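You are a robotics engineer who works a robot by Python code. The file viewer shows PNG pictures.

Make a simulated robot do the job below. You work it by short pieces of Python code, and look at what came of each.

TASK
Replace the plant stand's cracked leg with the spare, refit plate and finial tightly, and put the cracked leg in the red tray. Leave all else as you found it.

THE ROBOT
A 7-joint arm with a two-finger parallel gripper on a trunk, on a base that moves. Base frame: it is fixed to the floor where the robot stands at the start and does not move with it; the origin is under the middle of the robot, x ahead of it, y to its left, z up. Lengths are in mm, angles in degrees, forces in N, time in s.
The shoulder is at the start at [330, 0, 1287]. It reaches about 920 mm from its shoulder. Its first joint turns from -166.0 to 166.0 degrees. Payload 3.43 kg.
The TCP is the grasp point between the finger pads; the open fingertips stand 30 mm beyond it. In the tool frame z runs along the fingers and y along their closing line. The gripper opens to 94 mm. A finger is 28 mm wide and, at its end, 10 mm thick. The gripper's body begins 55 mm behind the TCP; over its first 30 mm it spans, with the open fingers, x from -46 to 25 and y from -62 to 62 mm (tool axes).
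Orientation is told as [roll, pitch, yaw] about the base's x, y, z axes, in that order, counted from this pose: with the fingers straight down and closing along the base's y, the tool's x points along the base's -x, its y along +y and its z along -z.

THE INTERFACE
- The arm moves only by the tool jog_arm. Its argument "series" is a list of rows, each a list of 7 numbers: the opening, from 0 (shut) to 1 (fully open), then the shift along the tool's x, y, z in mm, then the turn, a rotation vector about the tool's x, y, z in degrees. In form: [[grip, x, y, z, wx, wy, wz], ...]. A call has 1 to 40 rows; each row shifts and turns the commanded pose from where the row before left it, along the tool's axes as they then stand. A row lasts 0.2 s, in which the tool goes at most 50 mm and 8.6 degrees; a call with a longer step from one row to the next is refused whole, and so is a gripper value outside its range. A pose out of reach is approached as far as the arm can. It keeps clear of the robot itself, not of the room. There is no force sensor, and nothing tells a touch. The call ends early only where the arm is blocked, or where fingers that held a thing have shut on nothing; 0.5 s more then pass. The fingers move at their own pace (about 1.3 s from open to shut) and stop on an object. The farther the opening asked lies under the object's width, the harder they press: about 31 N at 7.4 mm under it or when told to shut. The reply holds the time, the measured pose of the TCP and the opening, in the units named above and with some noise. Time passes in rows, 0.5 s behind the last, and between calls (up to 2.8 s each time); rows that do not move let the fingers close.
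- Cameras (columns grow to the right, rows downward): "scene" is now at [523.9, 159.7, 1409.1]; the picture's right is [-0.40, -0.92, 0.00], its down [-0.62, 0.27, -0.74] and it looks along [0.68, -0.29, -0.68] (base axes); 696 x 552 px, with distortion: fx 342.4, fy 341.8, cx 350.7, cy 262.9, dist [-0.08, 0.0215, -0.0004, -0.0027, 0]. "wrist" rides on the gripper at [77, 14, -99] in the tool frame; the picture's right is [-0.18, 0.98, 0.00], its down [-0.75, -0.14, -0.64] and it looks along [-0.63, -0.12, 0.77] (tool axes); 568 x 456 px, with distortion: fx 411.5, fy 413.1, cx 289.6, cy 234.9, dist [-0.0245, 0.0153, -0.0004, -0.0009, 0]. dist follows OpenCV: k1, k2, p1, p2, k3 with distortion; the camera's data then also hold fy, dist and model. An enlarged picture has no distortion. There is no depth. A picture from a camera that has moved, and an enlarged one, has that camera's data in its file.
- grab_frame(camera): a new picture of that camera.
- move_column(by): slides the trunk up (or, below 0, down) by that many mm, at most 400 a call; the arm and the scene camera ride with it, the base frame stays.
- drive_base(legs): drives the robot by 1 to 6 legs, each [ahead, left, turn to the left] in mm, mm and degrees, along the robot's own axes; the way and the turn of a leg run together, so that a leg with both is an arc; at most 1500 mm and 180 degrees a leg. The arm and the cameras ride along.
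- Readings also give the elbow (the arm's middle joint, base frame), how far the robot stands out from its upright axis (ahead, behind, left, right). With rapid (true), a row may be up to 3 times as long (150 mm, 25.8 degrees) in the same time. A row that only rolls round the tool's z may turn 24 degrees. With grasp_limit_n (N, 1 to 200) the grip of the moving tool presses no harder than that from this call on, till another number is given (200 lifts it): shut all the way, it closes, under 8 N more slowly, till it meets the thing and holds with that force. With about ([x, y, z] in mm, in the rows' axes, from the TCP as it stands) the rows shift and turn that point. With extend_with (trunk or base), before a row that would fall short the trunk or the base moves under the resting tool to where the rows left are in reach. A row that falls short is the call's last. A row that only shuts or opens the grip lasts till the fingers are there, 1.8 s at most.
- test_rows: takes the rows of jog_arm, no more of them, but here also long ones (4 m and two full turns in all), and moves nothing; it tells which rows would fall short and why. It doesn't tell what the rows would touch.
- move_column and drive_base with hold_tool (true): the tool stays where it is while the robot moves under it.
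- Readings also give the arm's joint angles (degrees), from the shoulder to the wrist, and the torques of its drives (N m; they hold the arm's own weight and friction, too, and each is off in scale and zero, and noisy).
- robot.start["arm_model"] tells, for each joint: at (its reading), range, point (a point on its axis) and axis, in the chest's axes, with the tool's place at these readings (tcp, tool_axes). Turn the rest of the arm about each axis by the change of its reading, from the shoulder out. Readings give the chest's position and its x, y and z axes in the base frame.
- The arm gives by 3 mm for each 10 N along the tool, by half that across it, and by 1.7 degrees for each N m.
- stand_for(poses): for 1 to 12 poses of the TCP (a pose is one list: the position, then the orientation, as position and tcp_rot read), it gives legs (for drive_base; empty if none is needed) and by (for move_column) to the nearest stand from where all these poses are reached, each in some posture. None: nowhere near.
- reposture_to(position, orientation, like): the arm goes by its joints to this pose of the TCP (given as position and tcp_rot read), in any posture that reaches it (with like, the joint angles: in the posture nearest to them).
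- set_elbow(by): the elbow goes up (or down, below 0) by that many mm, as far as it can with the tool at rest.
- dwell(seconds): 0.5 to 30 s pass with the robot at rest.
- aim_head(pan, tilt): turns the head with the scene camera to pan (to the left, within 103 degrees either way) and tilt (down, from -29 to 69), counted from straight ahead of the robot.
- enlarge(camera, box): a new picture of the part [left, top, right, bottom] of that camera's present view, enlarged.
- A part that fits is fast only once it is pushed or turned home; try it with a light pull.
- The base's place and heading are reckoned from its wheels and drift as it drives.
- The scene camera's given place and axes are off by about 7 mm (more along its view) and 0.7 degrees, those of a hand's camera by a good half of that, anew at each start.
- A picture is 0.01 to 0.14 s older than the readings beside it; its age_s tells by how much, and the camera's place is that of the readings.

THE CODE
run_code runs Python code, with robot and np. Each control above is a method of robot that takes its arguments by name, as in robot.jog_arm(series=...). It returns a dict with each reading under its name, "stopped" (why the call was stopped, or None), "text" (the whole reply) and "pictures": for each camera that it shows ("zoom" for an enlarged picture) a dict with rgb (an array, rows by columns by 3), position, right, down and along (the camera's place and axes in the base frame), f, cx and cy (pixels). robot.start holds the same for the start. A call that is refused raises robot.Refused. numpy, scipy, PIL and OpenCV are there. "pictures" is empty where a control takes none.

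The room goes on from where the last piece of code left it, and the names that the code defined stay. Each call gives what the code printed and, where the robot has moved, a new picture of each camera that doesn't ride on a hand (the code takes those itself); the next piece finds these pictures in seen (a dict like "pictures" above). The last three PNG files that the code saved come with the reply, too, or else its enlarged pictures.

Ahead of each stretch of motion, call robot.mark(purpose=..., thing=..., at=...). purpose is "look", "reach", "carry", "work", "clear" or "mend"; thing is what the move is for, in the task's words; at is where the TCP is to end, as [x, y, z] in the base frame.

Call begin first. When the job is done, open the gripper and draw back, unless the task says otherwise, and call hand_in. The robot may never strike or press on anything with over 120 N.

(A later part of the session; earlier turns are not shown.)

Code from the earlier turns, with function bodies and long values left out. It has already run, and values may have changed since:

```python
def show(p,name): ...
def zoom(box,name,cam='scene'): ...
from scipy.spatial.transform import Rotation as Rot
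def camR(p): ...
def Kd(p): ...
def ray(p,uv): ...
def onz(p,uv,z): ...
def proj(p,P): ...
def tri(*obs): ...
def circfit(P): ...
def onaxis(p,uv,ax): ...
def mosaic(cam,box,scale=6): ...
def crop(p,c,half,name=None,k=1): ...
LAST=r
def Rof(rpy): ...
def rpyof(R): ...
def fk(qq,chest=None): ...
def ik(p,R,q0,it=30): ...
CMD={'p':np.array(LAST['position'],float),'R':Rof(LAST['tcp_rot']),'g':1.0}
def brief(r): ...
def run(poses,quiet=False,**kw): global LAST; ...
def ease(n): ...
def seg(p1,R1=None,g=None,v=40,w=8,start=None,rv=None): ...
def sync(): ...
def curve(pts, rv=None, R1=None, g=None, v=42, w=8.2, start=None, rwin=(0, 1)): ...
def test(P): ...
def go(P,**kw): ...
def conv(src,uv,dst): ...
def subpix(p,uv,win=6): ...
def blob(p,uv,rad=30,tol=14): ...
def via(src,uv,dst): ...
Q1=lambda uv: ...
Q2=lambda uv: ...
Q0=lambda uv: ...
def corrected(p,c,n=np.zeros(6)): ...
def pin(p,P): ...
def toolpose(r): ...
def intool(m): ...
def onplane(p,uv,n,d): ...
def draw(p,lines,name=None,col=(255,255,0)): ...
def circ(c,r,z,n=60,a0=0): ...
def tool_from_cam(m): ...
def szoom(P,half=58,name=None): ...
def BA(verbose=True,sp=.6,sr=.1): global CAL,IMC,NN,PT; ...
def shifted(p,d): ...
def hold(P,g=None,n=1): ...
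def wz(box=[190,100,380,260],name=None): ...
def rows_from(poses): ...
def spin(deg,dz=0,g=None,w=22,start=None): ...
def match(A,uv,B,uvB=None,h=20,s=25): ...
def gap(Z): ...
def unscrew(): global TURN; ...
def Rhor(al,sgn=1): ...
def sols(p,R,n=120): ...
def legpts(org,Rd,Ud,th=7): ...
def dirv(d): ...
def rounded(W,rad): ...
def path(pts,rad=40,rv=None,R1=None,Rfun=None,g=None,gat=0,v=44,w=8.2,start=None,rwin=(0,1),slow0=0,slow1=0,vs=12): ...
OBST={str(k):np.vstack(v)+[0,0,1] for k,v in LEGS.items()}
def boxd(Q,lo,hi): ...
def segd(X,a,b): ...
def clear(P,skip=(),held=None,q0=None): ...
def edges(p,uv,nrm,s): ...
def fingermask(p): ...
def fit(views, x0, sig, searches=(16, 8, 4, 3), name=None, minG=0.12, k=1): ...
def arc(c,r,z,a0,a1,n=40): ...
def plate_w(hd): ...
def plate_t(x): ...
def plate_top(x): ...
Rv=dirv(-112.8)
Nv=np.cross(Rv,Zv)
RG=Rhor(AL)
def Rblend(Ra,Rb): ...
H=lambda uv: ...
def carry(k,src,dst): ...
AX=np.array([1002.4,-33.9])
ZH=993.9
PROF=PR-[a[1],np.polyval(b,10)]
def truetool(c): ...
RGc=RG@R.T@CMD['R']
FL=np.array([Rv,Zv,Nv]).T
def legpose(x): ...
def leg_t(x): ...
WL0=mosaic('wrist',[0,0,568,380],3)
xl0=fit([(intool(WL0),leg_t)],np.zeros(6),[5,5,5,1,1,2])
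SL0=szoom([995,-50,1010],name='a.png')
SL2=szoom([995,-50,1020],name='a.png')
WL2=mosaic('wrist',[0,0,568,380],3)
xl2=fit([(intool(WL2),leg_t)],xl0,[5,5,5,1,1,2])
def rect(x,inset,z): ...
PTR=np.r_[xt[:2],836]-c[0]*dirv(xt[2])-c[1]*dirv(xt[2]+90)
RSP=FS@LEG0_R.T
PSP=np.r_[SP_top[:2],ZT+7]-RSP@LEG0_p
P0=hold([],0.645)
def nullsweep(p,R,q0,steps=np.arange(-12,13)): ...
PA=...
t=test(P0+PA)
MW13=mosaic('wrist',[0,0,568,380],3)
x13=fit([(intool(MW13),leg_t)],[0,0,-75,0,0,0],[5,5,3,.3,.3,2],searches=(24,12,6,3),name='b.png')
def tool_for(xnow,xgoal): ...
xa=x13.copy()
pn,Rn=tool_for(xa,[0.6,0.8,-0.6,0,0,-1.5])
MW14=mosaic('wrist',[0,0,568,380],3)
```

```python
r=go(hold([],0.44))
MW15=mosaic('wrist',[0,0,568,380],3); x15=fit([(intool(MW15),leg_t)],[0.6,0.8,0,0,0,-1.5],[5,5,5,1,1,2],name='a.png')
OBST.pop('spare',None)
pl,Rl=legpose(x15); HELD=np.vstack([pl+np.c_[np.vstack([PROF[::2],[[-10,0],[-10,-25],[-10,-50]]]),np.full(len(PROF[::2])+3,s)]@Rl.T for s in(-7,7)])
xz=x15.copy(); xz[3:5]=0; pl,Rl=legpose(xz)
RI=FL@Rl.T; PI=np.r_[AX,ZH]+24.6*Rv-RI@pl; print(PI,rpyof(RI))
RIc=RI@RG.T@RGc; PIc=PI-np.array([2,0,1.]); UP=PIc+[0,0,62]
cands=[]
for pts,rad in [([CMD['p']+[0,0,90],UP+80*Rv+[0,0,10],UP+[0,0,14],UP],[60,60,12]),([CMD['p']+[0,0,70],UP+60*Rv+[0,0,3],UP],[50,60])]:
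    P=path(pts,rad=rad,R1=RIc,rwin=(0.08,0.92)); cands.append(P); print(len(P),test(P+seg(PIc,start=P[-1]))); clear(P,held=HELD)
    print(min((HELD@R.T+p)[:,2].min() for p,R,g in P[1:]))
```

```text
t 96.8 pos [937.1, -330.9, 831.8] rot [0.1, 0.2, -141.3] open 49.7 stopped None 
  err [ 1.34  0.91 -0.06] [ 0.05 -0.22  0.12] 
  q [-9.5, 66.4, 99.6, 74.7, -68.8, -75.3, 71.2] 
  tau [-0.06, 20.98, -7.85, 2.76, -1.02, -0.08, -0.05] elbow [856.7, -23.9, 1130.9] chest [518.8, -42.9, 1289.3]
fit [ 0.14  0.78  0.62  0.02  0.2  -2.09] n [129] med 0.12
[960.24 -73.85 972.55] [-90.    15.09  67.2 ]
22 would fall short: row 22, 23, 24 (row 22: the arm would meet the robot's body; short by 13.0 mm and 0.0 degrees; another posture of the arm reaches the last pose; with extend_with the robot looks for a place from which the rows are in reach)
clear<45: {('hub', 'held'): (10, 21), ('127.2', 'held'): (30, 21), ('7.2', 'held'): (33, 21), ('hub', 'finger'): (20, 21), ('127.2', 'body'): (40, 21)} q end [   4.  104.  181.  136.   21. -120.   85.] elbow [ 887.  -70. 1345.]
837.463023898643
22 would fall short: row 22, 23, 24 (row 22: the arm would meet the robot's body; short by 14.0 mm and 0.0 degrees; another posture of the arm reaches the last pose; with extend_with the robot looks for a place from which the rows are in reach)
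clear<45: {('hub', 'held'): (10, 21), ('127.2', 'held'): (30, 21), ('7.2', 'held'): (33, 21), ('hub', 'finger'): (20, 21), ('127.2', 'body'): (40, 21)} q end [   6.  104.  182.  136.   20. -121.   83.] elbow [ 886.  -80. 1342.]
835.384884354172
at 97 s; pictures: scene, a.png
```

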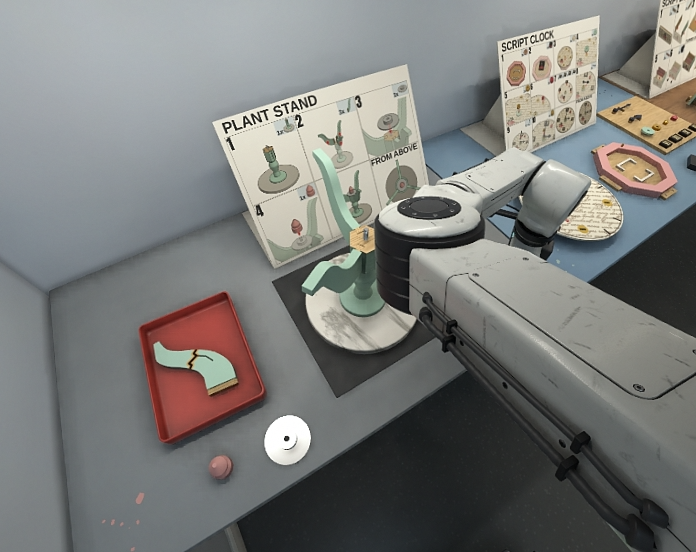

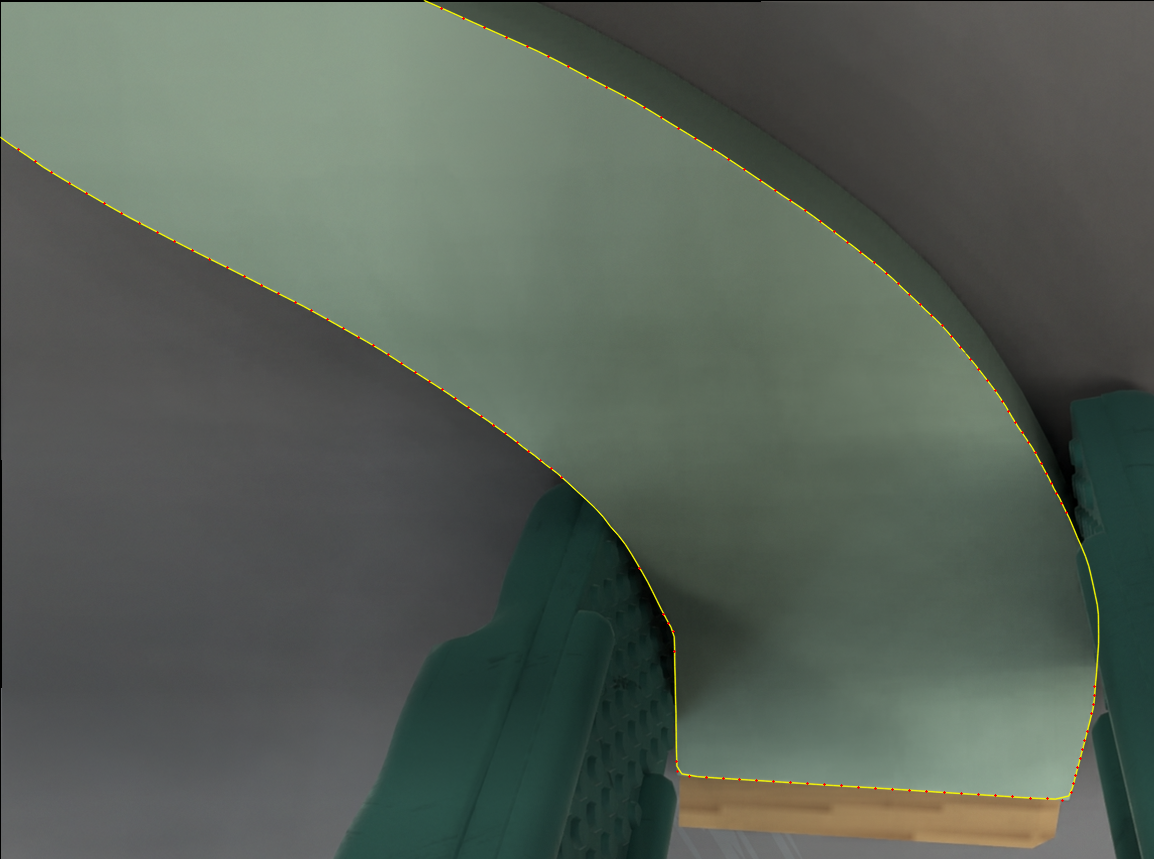

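```python
Rt=Rot.from_rotvec(Rv*np.pi/2).as_matrix(); Rdown=Rt.T@RIc
if Rdown[2,2]>0: Rt=Rt.T; Rdown=Rt.T@RIc
print(rpyof(Rdown)); dy=(rpyof(Rdown)[2]-rpyof(CMD['R'])[2])%360-360; print(dy)
cands=[]
for mid,frac in [([900,-190,930],1.0),([900,-150,1000],1.0),([915,-130,1060],1.0),([880,-150,960],1.0),([915,-150,1040],0.7),([940,-100,1085],1.0)]:
    Pa=path([CMD['p']+[0,0,50],mid],rad=30,rv=[0,0,dy*frac],w=21,rwin=(0.08,1))
    Pb=path([UP+25*Rv+[0,0,6],UP],rad=20,R1=RIc,rwin=(0,0.9),start=Pa[-1]); P=Pa+Pb; cands.append(P)
    print(mid,len(Pa),len(Pb),test(P+seg(PIc,start=P[-1]))); clear(P,held=HELD)
```

```text
[ 0.22 -0.38 82.68]
-135.9008485151773
[900, -190, 930] 9 14 would fall short: row 7, 8, 9, 10, 11, 12, 17, 23, 24, 25 (row 7: joint 7 at its end (1 is at the shoulder); short by 7.0 mm and 5.0 degrees; another posture of the arm reaches the last pose; with extend_with the robot looks for a place from which the rows are in reach)
clear<45: {('hub', 'held'): (10, 22), ('hub', 'finger'): (20, 22), ('127.2', 'held'): (30, 22), ('7.2', 'held'): (33, 22), ('127.2', 'body'): (40, 22)} q end [-83.  67. 121. 139.  38. -40. 164.] elbow [ 593.  283. 1125.]
[900, -150, 1000] 9 13 would fall short: row 7, 8, 9, 10, 11, 12, 13, 14, 15, 16, 17, 18, 19, 20, 21, 22, 23, 24 (row 7: joint 7 at its end (1 is at the shoulder); short by 13.0 mm and 7.0 degrees; another posture of the arm reaches the last pose; with extend_with the robot looks for a place from which the rows are in reach)
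clear<45: {('hub', 'held'): (10, 21), ('hub', 'finger'): (20, 21), ('127.2', 'held'): (30, 21), ('7.2', 'held'): (33, 21), ('127.2', 'body'): (40, 21)} q end [-89.  59. 117. 138.  29. -32. 177.] elbow [ 557.  267. 1085.]
[915, -130, 1060] 9 13 would fall short: row 7, 8, 9, 10, 11, 12, 13, 14, 15, 16, 17, 18, 19, 20, 21, 22, 23, 24 (row 7: joint 7 at its end (1 is at the shoulder); short by 21.0 mm and 11.0 degrees; another posture of the arm reaches the last pose; with extend_with the robot looks for a place from which the rows are in reach)
clear<45: {('hub', 'held'): (9, 18), ('hub', 'finger'): (20, 21), ('127.2', 'held'): (30, 21), ('7.2', 'held'): (33, 21), ('127.2', 'body'): (40, 21)} q end [-93.  55. 116. 136.  21. -27. 187.] elbow [ 537.  252. 1062.]
[880, -150, 960] 9 14 would fall short: row 7, 8, 9, 10, 11, 12, 15, 16, 17, 18, 19, 20, 21, 22, 23, 24, 25 (row 7: joint 7 at its end (1 is at the shoulder); short by 7.0 mm and 4.0 degrees; another posture of the arm reaches the last pose; with extend_with the robot looks for a place from which the rows are in reach)
clear<45: {('hub', 'held'): (10, 22), ('hub', 'finger'): (20, 22), ('127.2', 'held'): (30, 22), ('7.2', 'held'): (33, 22), ('127.2', 'body'): (40, 22)} q end [-86.  63. 119. 138.  34. -36. 171.] elbow [ 573.  276. 1103.]
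[915, -150, 1040] 9 14 every row is in reach
clear<45: {('hub', 'held'): (9, 20), ('hub', 'finger'): (20, 22), ('127.2', 'held'): (30, 22), ('7.2', 'held'): (33, 22), ('127.2', 'body'): (40, 22)} q end [-73.  78. 127. 140.  45. -54. 150.] elbow [ 656.  289. 1189.]
[940, -100, 1085] 10 13 would fall short: row 8, 9, 10, 11, 12, 13, 14, 15, 16, 17, 18, 19, 20, 21, 22, 23, 24, 25 (row 8: joint 7 at its end (1 is at the shoulder); short by 41.0 mm and 18.0 degrees; another posture of the arm reaches the last pose; with extend_with the robot looks for a place from which the rows are in reach)
clear<45: {('hub', 'held'): (9, 19), ('hub', 'finger'): (20, 22), ('127.2', 'held'): (30, 22), ('7.2', 'held'): (33, 22), ('127.2', 'body'): (40, 22)} q end [-95.  52. 115. 135.  16. -25. 194.] elbow [ 528.  243. 1051.]
at 97 s; pictures: scene
```

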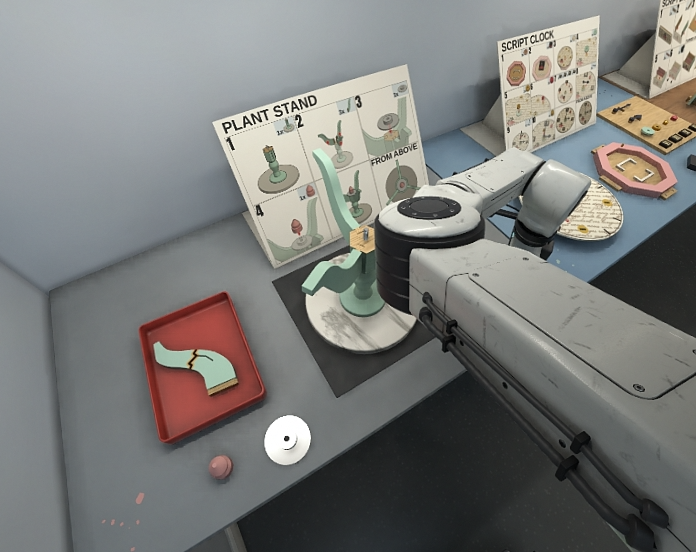

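```python
for mid,frac in [([912,-195,975],0.68),([915,-150,1040],0.7)]:
    Pa=path([CMD['p']+[0,0,50],mid],rad=30,rv=[0,0,dy*frac],w=19,rwin=(0.08,1))
    Pb=path([UP+25*Rv+[0,0,6],UP],rad=20,R1=RIc,rwin=(0,0.88),start=Pa[-1]); P=Pa+Pb
    t=test(P+seg(PIc,start=P[-1])); print(mid,len(P),t); clear(P,held=HELD)
    if 'every' in t: break
robot.mark(purpose='carry',thing='spare leg',at=list(PI))
r=go(P)
SI0=szoom([995,-50,1020],name='a.png'); WI0=mosaic('wrist',[0,0,568,380],3); show(WI0,'b.png'); xi0=fit([(intool(WI0),leg_t)],x15,[5,5,5,1,1,2])
```

```text
[912, -195, 975] 23 every row is in reach
clear<45: {('hub', 'held'): (10, 22), ('hub', 'finger'): (20, 22), ('127.2', 'held'): (30, 22), ('7.2', 'held'): (33, 22), ('127.2', 'body'): (40, 22)} q end [-61.  88. 134. 140.  48. -69. 138.] elbow [ 724.  266. 1252.]
Traceback (most recent call last):
  File "code56", line 8, in <module>
    r=go(P)
  File "code14", line 5, in go
    r=run(P,**kw)
  File "code11", line 15, in run
    r=robot.jog_arm(series=rows_from(poses),**kw)
Refused: row 2 steps farther than a row can; nothing moved
at 97 s; pictures: scene
```

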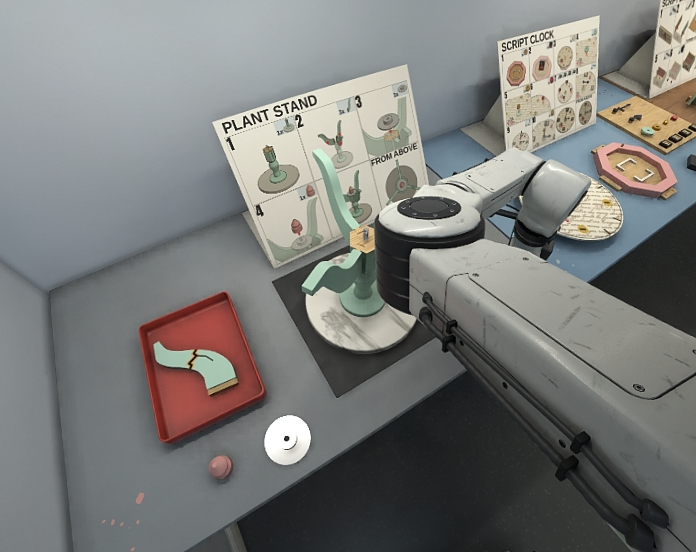

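```python
Ra=CMD['R'].copy(); rt=Rot.from_matrix(Rt).as_rotvec(); resid=Rot.from_matrix(RIc@(Rt@Rot.from_euler('z',dy,degrees=True).as_matrix()@Ra).T).as_rotvec()
def mkR(e1,e2): return lambda a:(Rot.from_rotvec(resid*a)*Rot.from_rotvec(rt*a**e2)*Rot.from_euler('z',dy*(1-(1-a)**e1),degrees=True)).as_matrix()@Ra
cands=[]
for e1,e2 in[(1.2,3),(1.4,3),(1.2,4),(1.4,4),(1.1,6)]:
    P=path([CMD['p']+[0,0,60],[910,-185,1030],UP+25*Rv+[0,0,6],UP],rad=[40,70,20],Rfun=mkR(e1,e2),rwin=(0.05,0.94)); cands.append(P)
    print(e1,e2,len(P),test(P+seg(PIc,start=P[-1]))); clear(P,held=HELD)
```

```text
1.2 3 25 every row is in reach
clear<45: {('hub', 'held'): (10, 24), ('127.2', 'held'): (30, 24), ('7.2', 'held'): (33, 24), ('hub', 'finger'): (20, 24), ('127.2', 'body'): (40, 24)} q end [-71.  79. 128. 140.  46. -56. 148.] elbow [ 665.  287. 1198.]
1.4 3 26 every row is in reach
clear<45: {('hub', 'held'): (10, 25), ('127.2', 'held'): (30, 25), ('7.2', 'held'): (33, 25), ('hub', 'finger'): (20, 25), ('127.2', 'body'): (40, 25)} q end [-73.  77. 126. 140.  45. -54. 150.] elbow [ 653.  289. 1186.]
1.2 4 26 every row is in reach
clear<45: {('hub', 'held'): (10, 25), ('127.2', 'held'): (30, 25), ('7.2', 'held'): (33, 25), ('hub', 'finger'): (20, 25), ('127.2', 'body'): (40, 25)} q end [-78.  72. 123. 140.  42. -47. 156.] elbow [ 623.  289. 1157.]
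1.4 4 26 would fall short: row 18, 19, 20, 21, 22 (row 18: the arm would meet the robot's body; short by 4.0 mm and 2.0 degrees; another posture of the arm reaches the last pose; with extend_with the robot looks for a place from which the rows are in reach)
clear<45: {('hub', 'held'): (10, 25), ('127.2', 'held'): (30, 25), ('hub', 'finger'): (20, 25), ('127.2', 'body'): (40, 25), ('7.2', 'held'): (33, 25)} q end [-79.  71. 123. 139.  41. -45. 159.] elbow [ 614.  288. 1147.]
1.1 6 26 would fall short: row 17, 18, 19, 20, 21, 22, 23, 24, 25, 26 (row 17: the arm would meet the robot's body; short by 9.0 mm and 6.0 degrees; another posture of the arm reaches the last pose; with extend_with the robot looks for a place from which the rows are in reach)
clear<45: {('hub', 'held'): (10, 25), ('127.2', 'held'): (30, 25), ('hub', 'finger'): (20, 25), ('127.2', 'body'): (40, 25), ('7.2', 'held'): (33, 25)} q end [-84.  66. 120. 139.  37. -39. 166.] elbow [ 587.  282. 1119.]
at 97 s; pictures: scene
```

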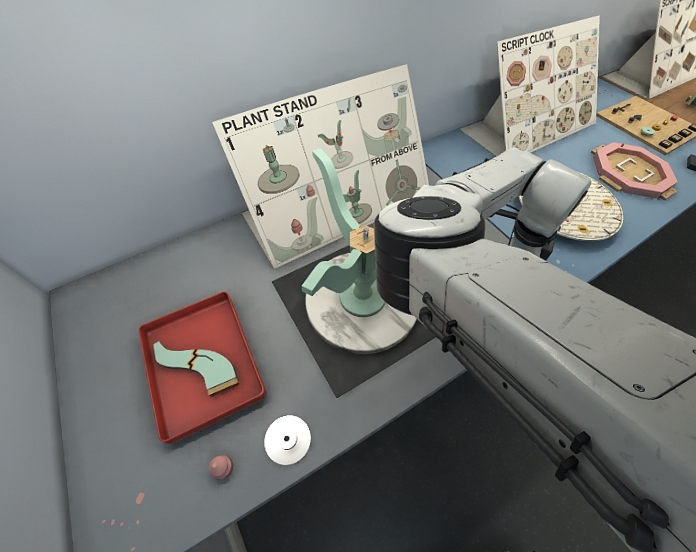

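```python
robot.mark(purpose='carry',thing='spare leg',at=list(PI))
r=go(cands[0])
SI0=szoom([995,-50,1020],name='a.png'); WI0=mosaic('wrist',[0,0,568,380],3); show(WI0,'b.png'); xi0=fit([(intool(WI0),leg_t)],x15,[5,5,5,1,1,2])
```

```text
t 102.7 pos [956.7, -73.6, 1033.8] rot [-89.8, 15.3, 67.4] open 49.5 stopped None 
  err [-1.54  0.25  0.25] [ 0.12 -0.18 -0.16] 
  q [-74.2, 76.5, 125.2, 140.0, 44.1, -51.8, 151.6] 
  tau [0.55, 14.94, -7.28, 4.75, 0.8, -0.41, -0.13] elbow [644.8, 292.8, 1180.5] chest [518.8, -42.8, 1288.7]
fit [ 0.03  0.77  0.57 -0.    0.67 -1.93] n [127] med 0.15
at 103 s; pictures: scene, a.png, b.png
```

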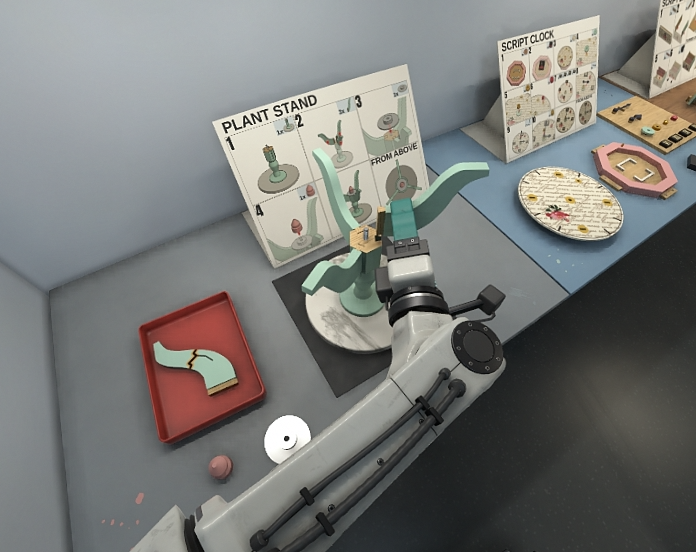

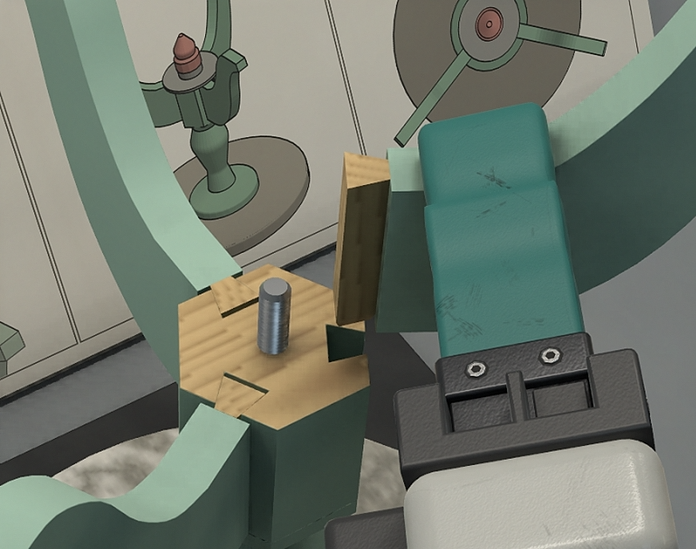

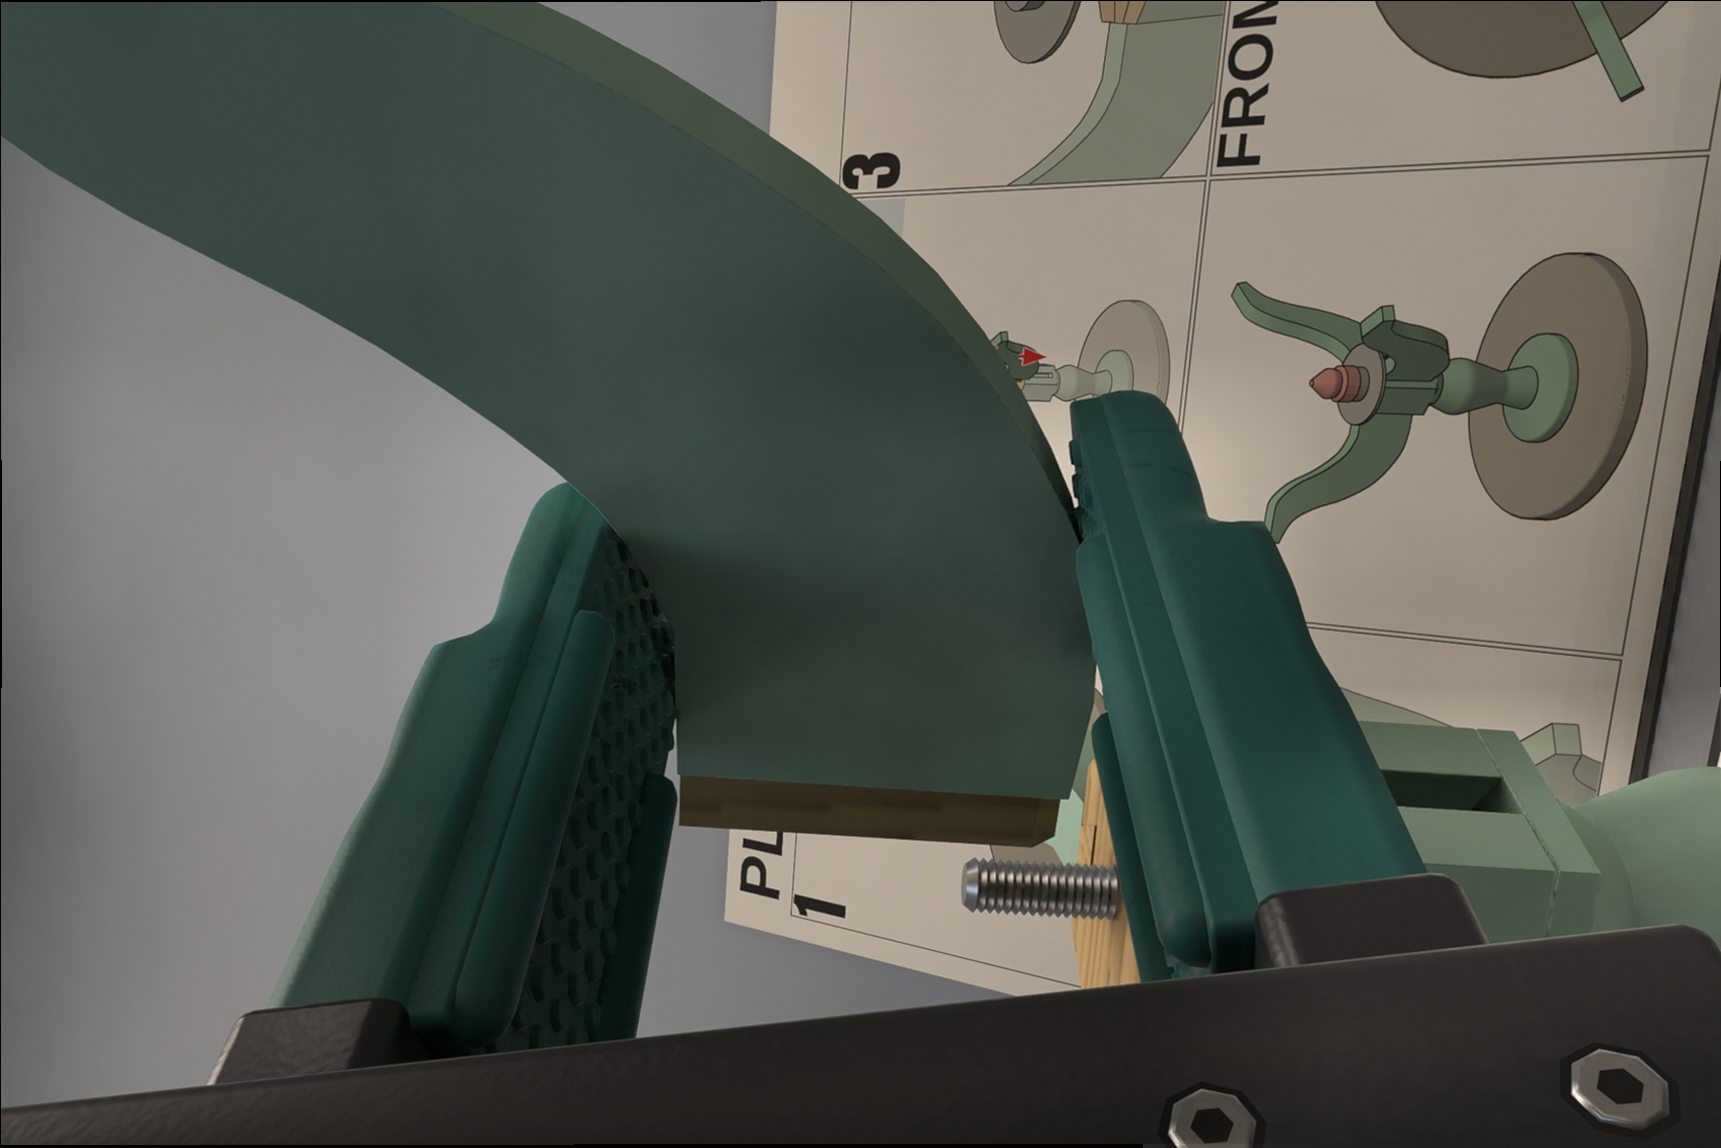

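```python
HUB0=np.r_[AX,ZH]
def ln(a,b,n=10): return np.linspace(np.array(a,float),np.array(b,float),n)
HX=[np.array([27.71*np.cos(np.radians(a)),0,27.71*np.sin(np.radians(a))]) for a in(-30,30,90,150,210,270,330)]
itop=np.array([(u>-0.5 and r_>0.8 and (u>np.interp(r_,[0,60,80,92,123],[-20,0,30,55,68]))) for r_,u in PROF]); TOPP=PROF[itop]; TOPP=TOPP[np.argsort(TOPP[:,0])]
def joint(W,S,xl,up,name=None,seated=False):
    Tw=intool(W); Sc=corrected(S,CAL['scene']); p0,R0_=truetool(corrected(W,CAL['wrist']))
    def tp(x): return p0+FL@x[:3],Rot.from_rotvec(FL@x[3:6],degrees=True).as_matrix()@R0_
    def hubw(L): return HUB0+L@FL.T
    def legw(x,L):
        p,R=tp(x); pl,Rl=legpose(x[6:12]); return p+(pl+L@Rl.T)@R.T
    near=np.c_[PROF,np.full(len(PROF),7)]
    def mw(x):
        p,R=tp(x); h=-x[18]
        if seated: Hs=[ln([24,-3,13.86],[24,-47,13.86],20),ln([24,h,13.86],[2,h,26.5]),ln([24,h,12],[24,h,-8]),ln([24,0,13.86],[2,0,26.5])]
        else:
            Hs=[ln([24,-38,n],[24,-49,n],8) for n in(-13.86,-3.75,3.75,13.86)]+[ln([24,h,12],[24,h,-12]),ln([24,-49.7,3.4],[24,-49.7,-3.4],5),ln(HX[4]*.8+HX[5]*.2,HX[4],5),ln(HX[4],HX[3]*.7+HX[4]*.3,8)]
            a=np.radians(np.linspace(0,360,25)); Hs.append(np.c_[3*np.cos(a),np.full(25,x[19]),3*np.sin(a)])
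        return leg_t(x[6:12])+[(hubw(L)-p)@R for L in Hs]
    def ms(x):
        Hs=[ln(HX[i],HX[i+1],12) for i in(1,3,5)]+[ln([14,0,-6.25],[14,0,6.25],6),ln([14,0,6.25],[24,0,3.75],6),ln([24,0,4],HX[1],6),ln(HX[2],HX[2]+[0,-45,0]),ln(HX[1],HX[1]+[0,-45,0]),ln(HX[2],HX[2]*.75+HX[3]*.25,4),ln(HX[4],HX[4]*.8+HX[5]*.2,4)]
        Ls=[near,np.c_[TOPP,np.full(len(TOPP),-7)],ln([-10,0,-5.9],[-10,0,5.9],6),ln([-10,0,5.9],[0,0,3.25],6),ln([-10,0,-5.9],[0,0,-3.25],6)]
        Rn=Rot.from_rotvec(x[15:18],degrees=True).as_matrix()
        return [(X-HUB0)@Rn.T+HUB0+x[12:15] for X in [hubw(L) for L in Hs]+[legw(x,L) for L in Ls]]
    x0=np.r_[np.zeros(6),xl,np.zeros(6),56.5,23]; sig=[1.5]*3+[.2]*3+[1,1,1,.5,.5,.5]+[1.5]*3+[.15]*3+[2,1]
    x=fit([(Tw,mw),(Sc,ms)],x0,sig,searches=(10,6,4,3,2),name=name)
    B=(legw(x,np.array([[0,-49.6,0],[0,0,0],[-10,-49.6,0]]))-HUB0)@FL; p,R=tp(x); ang=Rot.from_matrix(FL.T@R@legpose(x[6:12])[1]).as_rotvec(degrees=True)
    print('shoulder bottom (out,up,side)',B[0],'top',B[1],'tail end',B[2],'angles',ang); return B,ang
joint(WL0,SL0,xl0,0,seated=True); joint(WL2,SL2,xl2,56)
B,ang=joint(WI0,SI0,xi0,62,name='a.png')
```

```text
fit [-0.42  0.21 -0.54  0.21 -0.62 -0.03  0.69  0.78  0.27  0.2   0.41 -1.6   0.6  -0.34 -0.32 -0.07 -0.03  0.05 55.54 23.  ] n [159, 234] med 0.11
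shoulder bottom (out,up,side) [ 24.26 -49.01  -0.06] top [25.47  0.58  0.05] tail end [ 14.27 -48.76  -0.04] angles [ 0.13  0.09 -1.39]
fit [-0.25  0.8  -1.77  0.22 -0.71 -0.17  0.68  0.81  0.26  0.32  0.17 -1.81  0.21 -0.09  0.31 -0.03  0.1  -0.   55.45 22.04] n [204, 202] med 0.17
shoulder bottom (out,up,side) [24.13  6.63  0.48] top [25.67 56.21  0.73] tail end [14.14  6.94  0.43] angles [ 0.29 -0.27 -1.77]
fit [-0.82  0.14 -0.26  0.14 -0.43 -0.01  0.05  0.81  0.49  0.22  0.25 -2.24  0.37 -0.1   0.13 -0.06  0.07 -0.01 55.56 22.  ] n [200, 201] med 0.14
shoulder bottom (out,up,side) [24.56 12.35 -0.12] top [24.55 61.95 -0.05] tail end [14.56 12.35 -0.14] angles [ 0.07 -0.13  0.01]
at 103 s; pictures: none, as the robot has not moved
```

View /workdir/runs/start0/a.png

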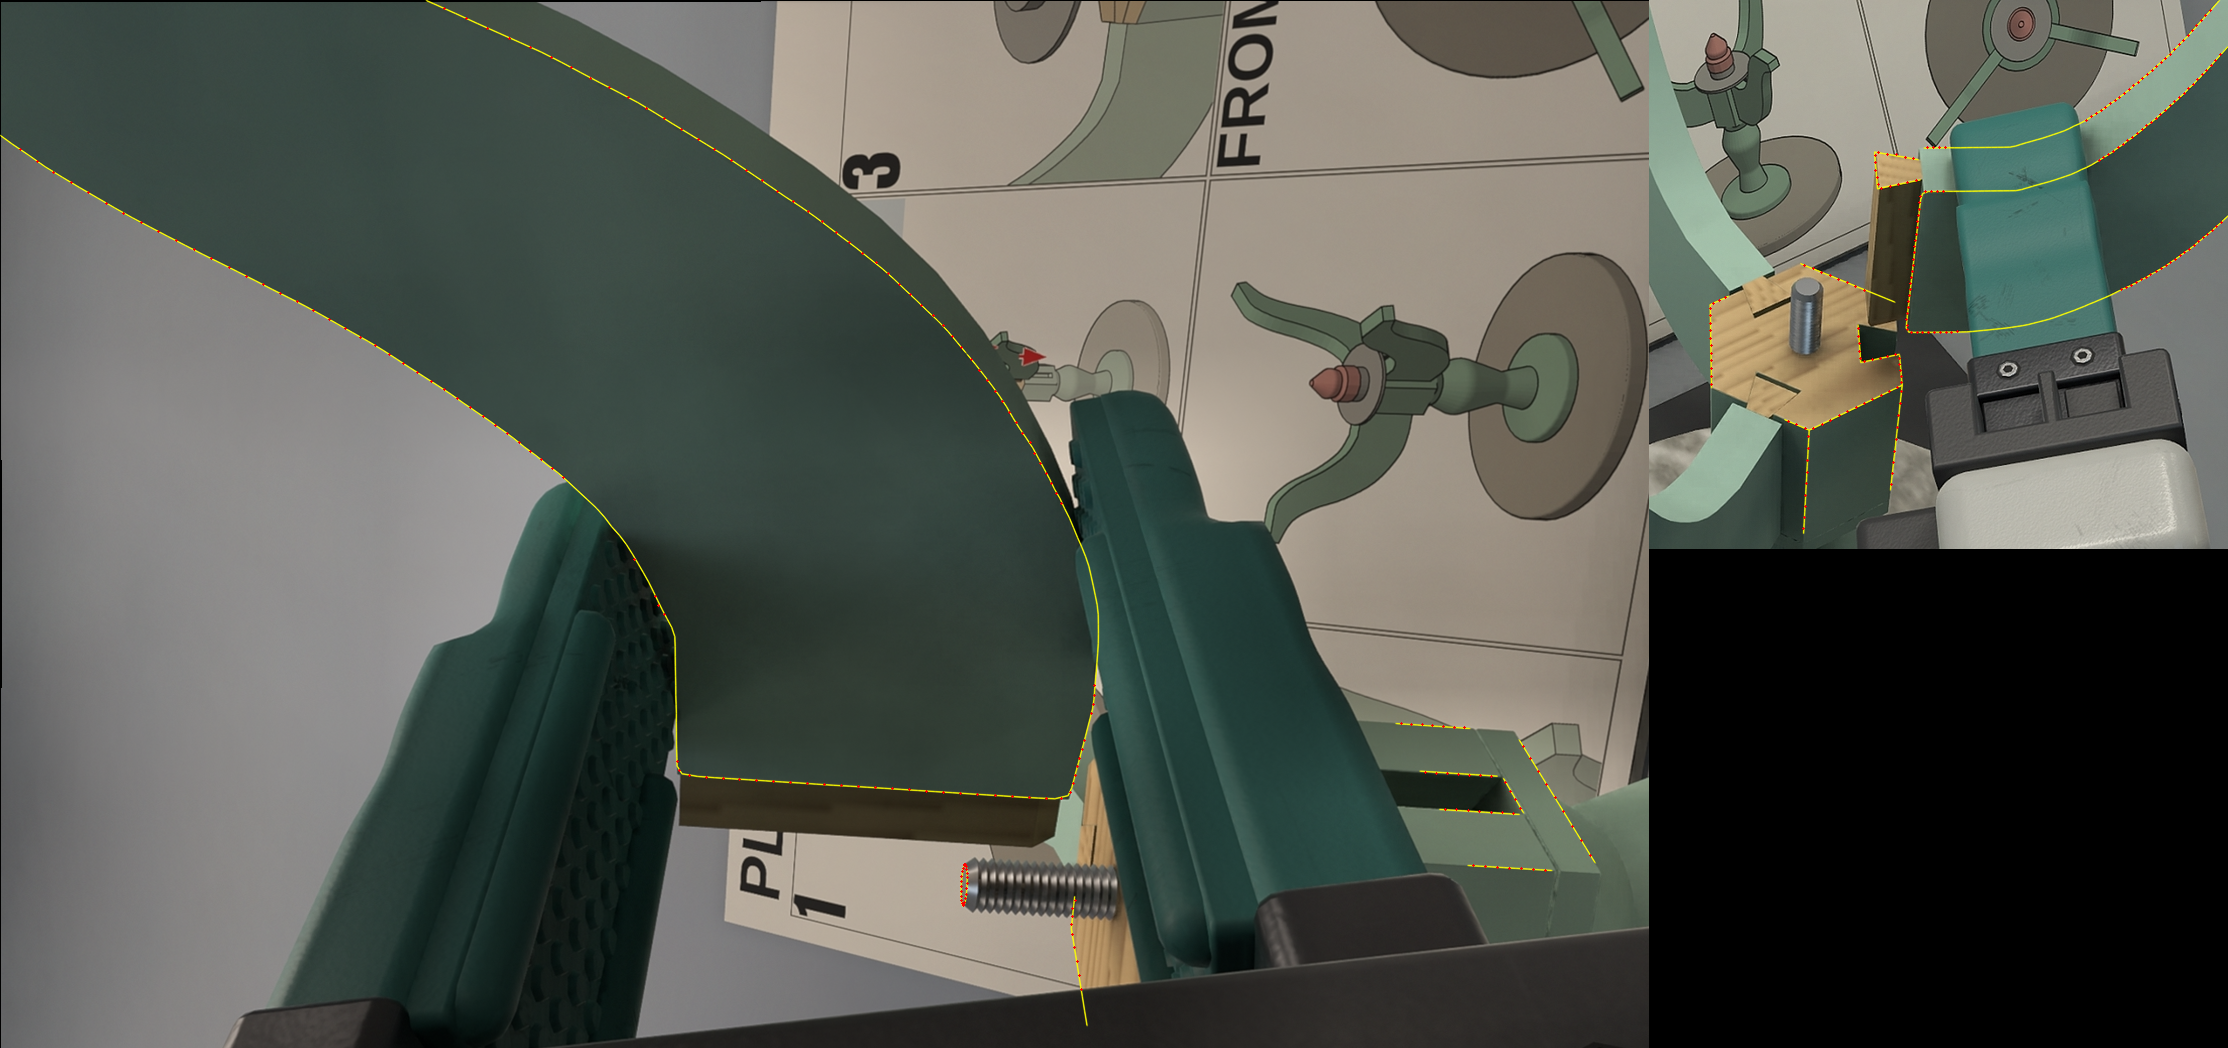

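```python
robot.mark(purpose='work',thing='spare leg',at=list(PI))
r=go(seg(CMD['p']+[0,0,-15.5]+0.1*Rv,v=6))
SI1=szoom([995,-50,1020],name='a.png'); WI1=mosaic('wrist',[0,0,568,380],3); B,ang=joint(WI1,SI1,xi0,46)
```

```text
t 103.7 pos [959.4, -72.9, 1020.5] rot [-89.7, 15.3, 67.5] open 49.5 stopped None 
  err [1.2  1.04 2.45] [ 0.16 -0.09 -0.08] 
  q [-74.3, 74.8, 126.7, 138.3, 46.5, -51.3, 150.9] 
  tau [0.37, 13.9, -7.05, 5.37, 0.83, -0.38, -0.08] elbow [642.8, 283.6, 1167.4] chest [518.7, -42.8, 1288.7]
fit [-1.19 -0.49 -1.09  0.31 -0.8  -0.16  0.04  0.78  0.55  0.07  0.51 -2.04  0.17 -0.09  0.43 -0.03  0.05  0.05 55.47 21.89] n [177, 212] med 0.16
shoulder bottom (out,up,side) [23.97 -2.19 -1.22] top [23.9  47.41 -1.18] tail end [13.97 -2.2  -1.24] angles [ 0.04 -0.12  0.08]
at 104 s; pictures: scene, a.png
```

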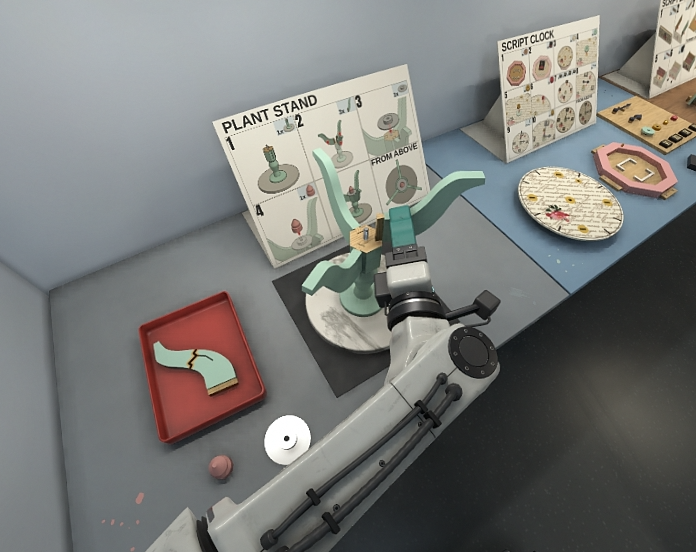

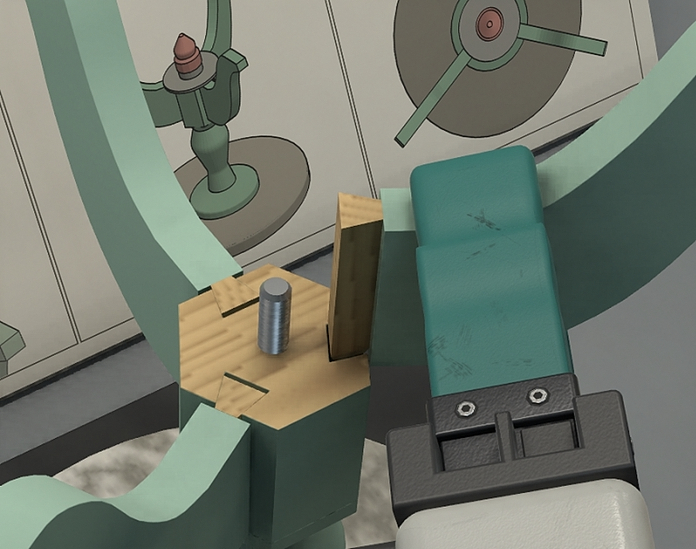

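```python
d=0.7*Rv+1.2*Nv
P=[(CMD['p']+d+[0,0,-1.5],CMD['R'],CMD['g'])]; P+=seg(CMD['p']+d+[0,0,-20],v=7,start=P[-1])
r=go(P)
SI2=szoom([995,-50,1020],name='a.png'); WI2=mosaic('wrist',[0,0,568,380],3); show(WI2,'b.png'); B,ang=joint(WI2,SI2,xi0,26,seated=True)
```

```text
t 105.0 pos [958.6, -73.8, 999.8] rot [-90.1, 15.1, 67.2] open 49.5 stopped None 
  err [1.77 0.32 1.75] [ 0.19 -0.53 -0.28] 
  q [-74.8, 72.5, 129.1, 136.0, 50.9, -50.2, 149.6] 
  tau [0.26, 13.33, -4.74, 5.91, 0.17, -0.27, -0.13] elbow [638.4, 282.9, 1151.5] chest [518.9, -42.8, 1288.7]
fit [-1.03  1.01 -0.75  0.09 -1.   -0.39  0.04  0.78  0.59  0.02  0.67 -1.93  0.32 -0.16  0.14 -0.03  0.    0.04 56.5  23.  ] n [144, 221] med 0.13
shoulder bottom (out,up,side) [ 24.72 -21.94  -0.5 ] top [24.9  27.66 -0.44] tail end [ 14.72 -21.9   -0.55] angles [ 0.07 -0.3  -0.21]
at 105 s; pictures: scene, a.png, b.png
```

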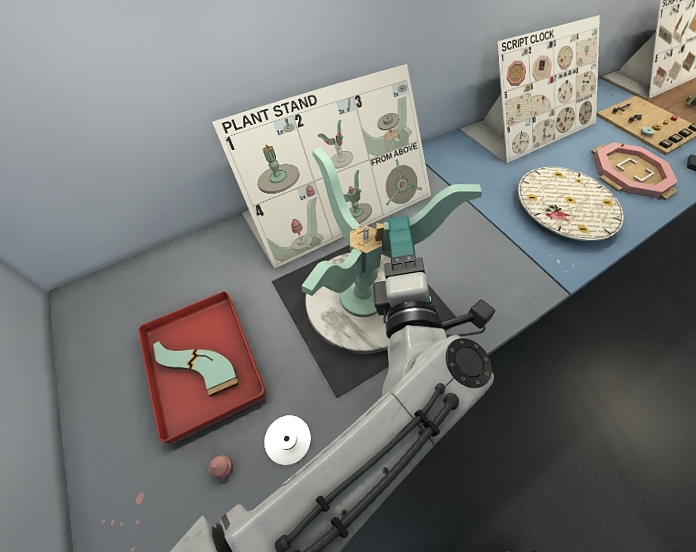

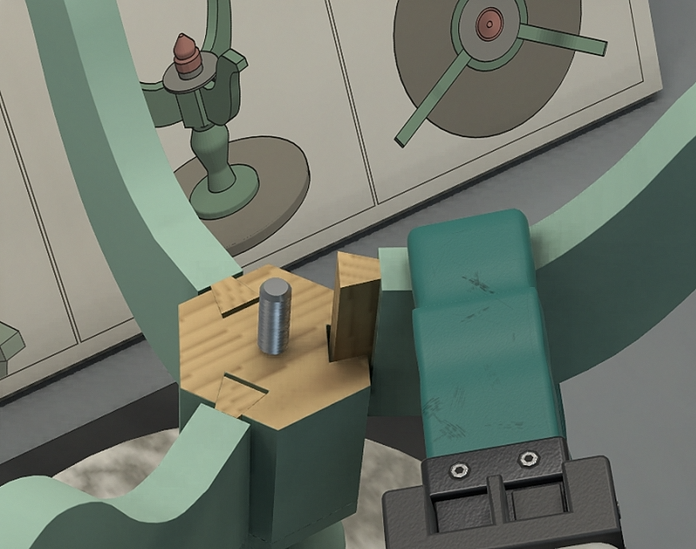

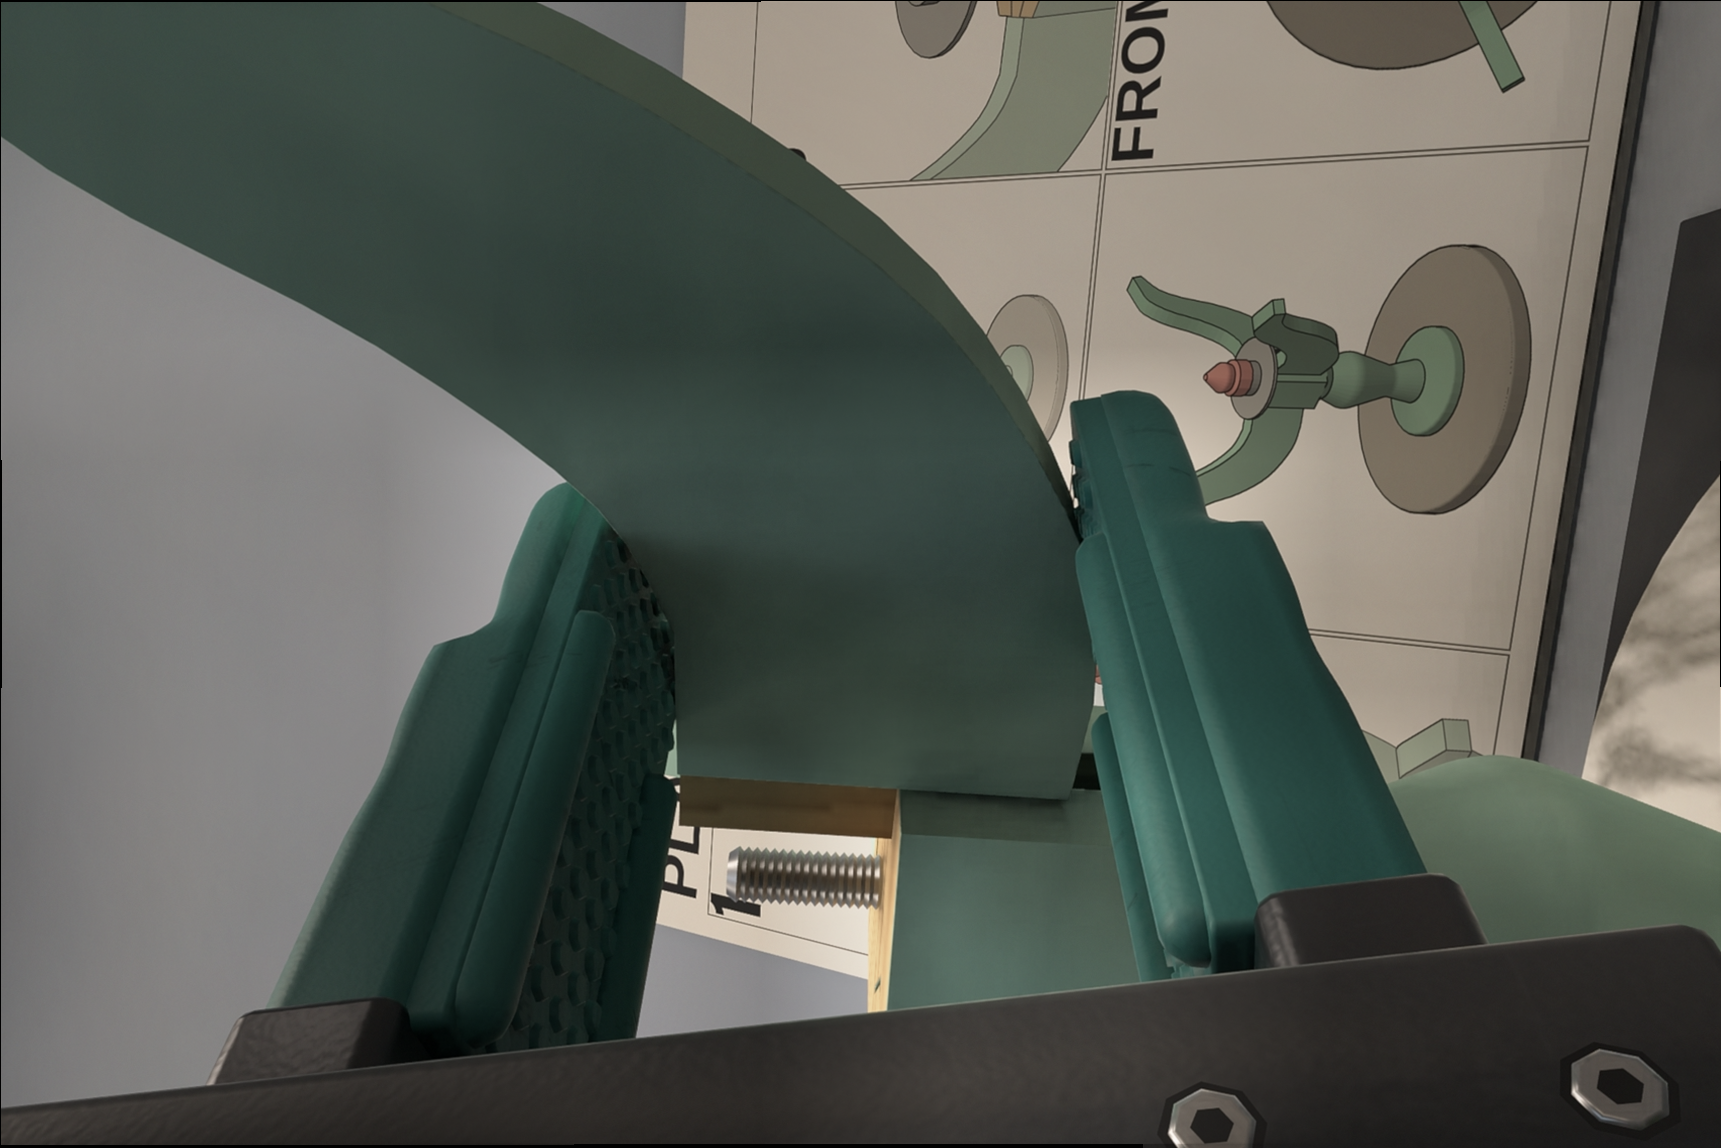

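```python
r=go(path([CMD['p']+0.6*Nv+[0,0,-8],CMD['p']+0.6*Nv+[0,0,-29.0]],v=9,slow1=4,vs=4))
SI3=szoom([995,-50,1010],name='a.png'); WI3=mosaic('wrist',[0,0,568,380],3); crop(WI3,(880,800),(400,250),'b.png'); B,ang=joint(WI3,SI3,xi0,0,seated=True)
```

```text
t 106.4 pos [959.1, -73.8, 972.0] rot [-90.1, 15.2, 67.3] open 49.5 stopped None 
  err [2.83 0.09 2.95] [ 0.1  -0.49 -0.18] 
  q [-75.0, 69.3, 131.9, 132.3, 55.8, -49.4, 147.7] 
  tau [0.68, 13.22, -4.59, 4.63, -0.1, -0.01, -0.14] elbow [628.2, 275.5, 1132.1] chest [518.6, -42.8, 1288.8]
fit [-0.58  0.08 -1.05  0.03 -0.53 -0.07  0.04  0.8   0.54  0.08  0.49 -2.03  0.47 -0.32 -0.13  0.07  0.    0.02 55.47 23.  ] n [158, 235] med 0.11
shoulder bottom (out,up,side) [ 25.22 -49.63  -0.18] top [25.2  -0.03 -0.04] tail end [ 15.22 -49.64  -0.17] angles [0.16 0.05 0.03]
at 106 s; pictures: scene, a.png, b.png
```

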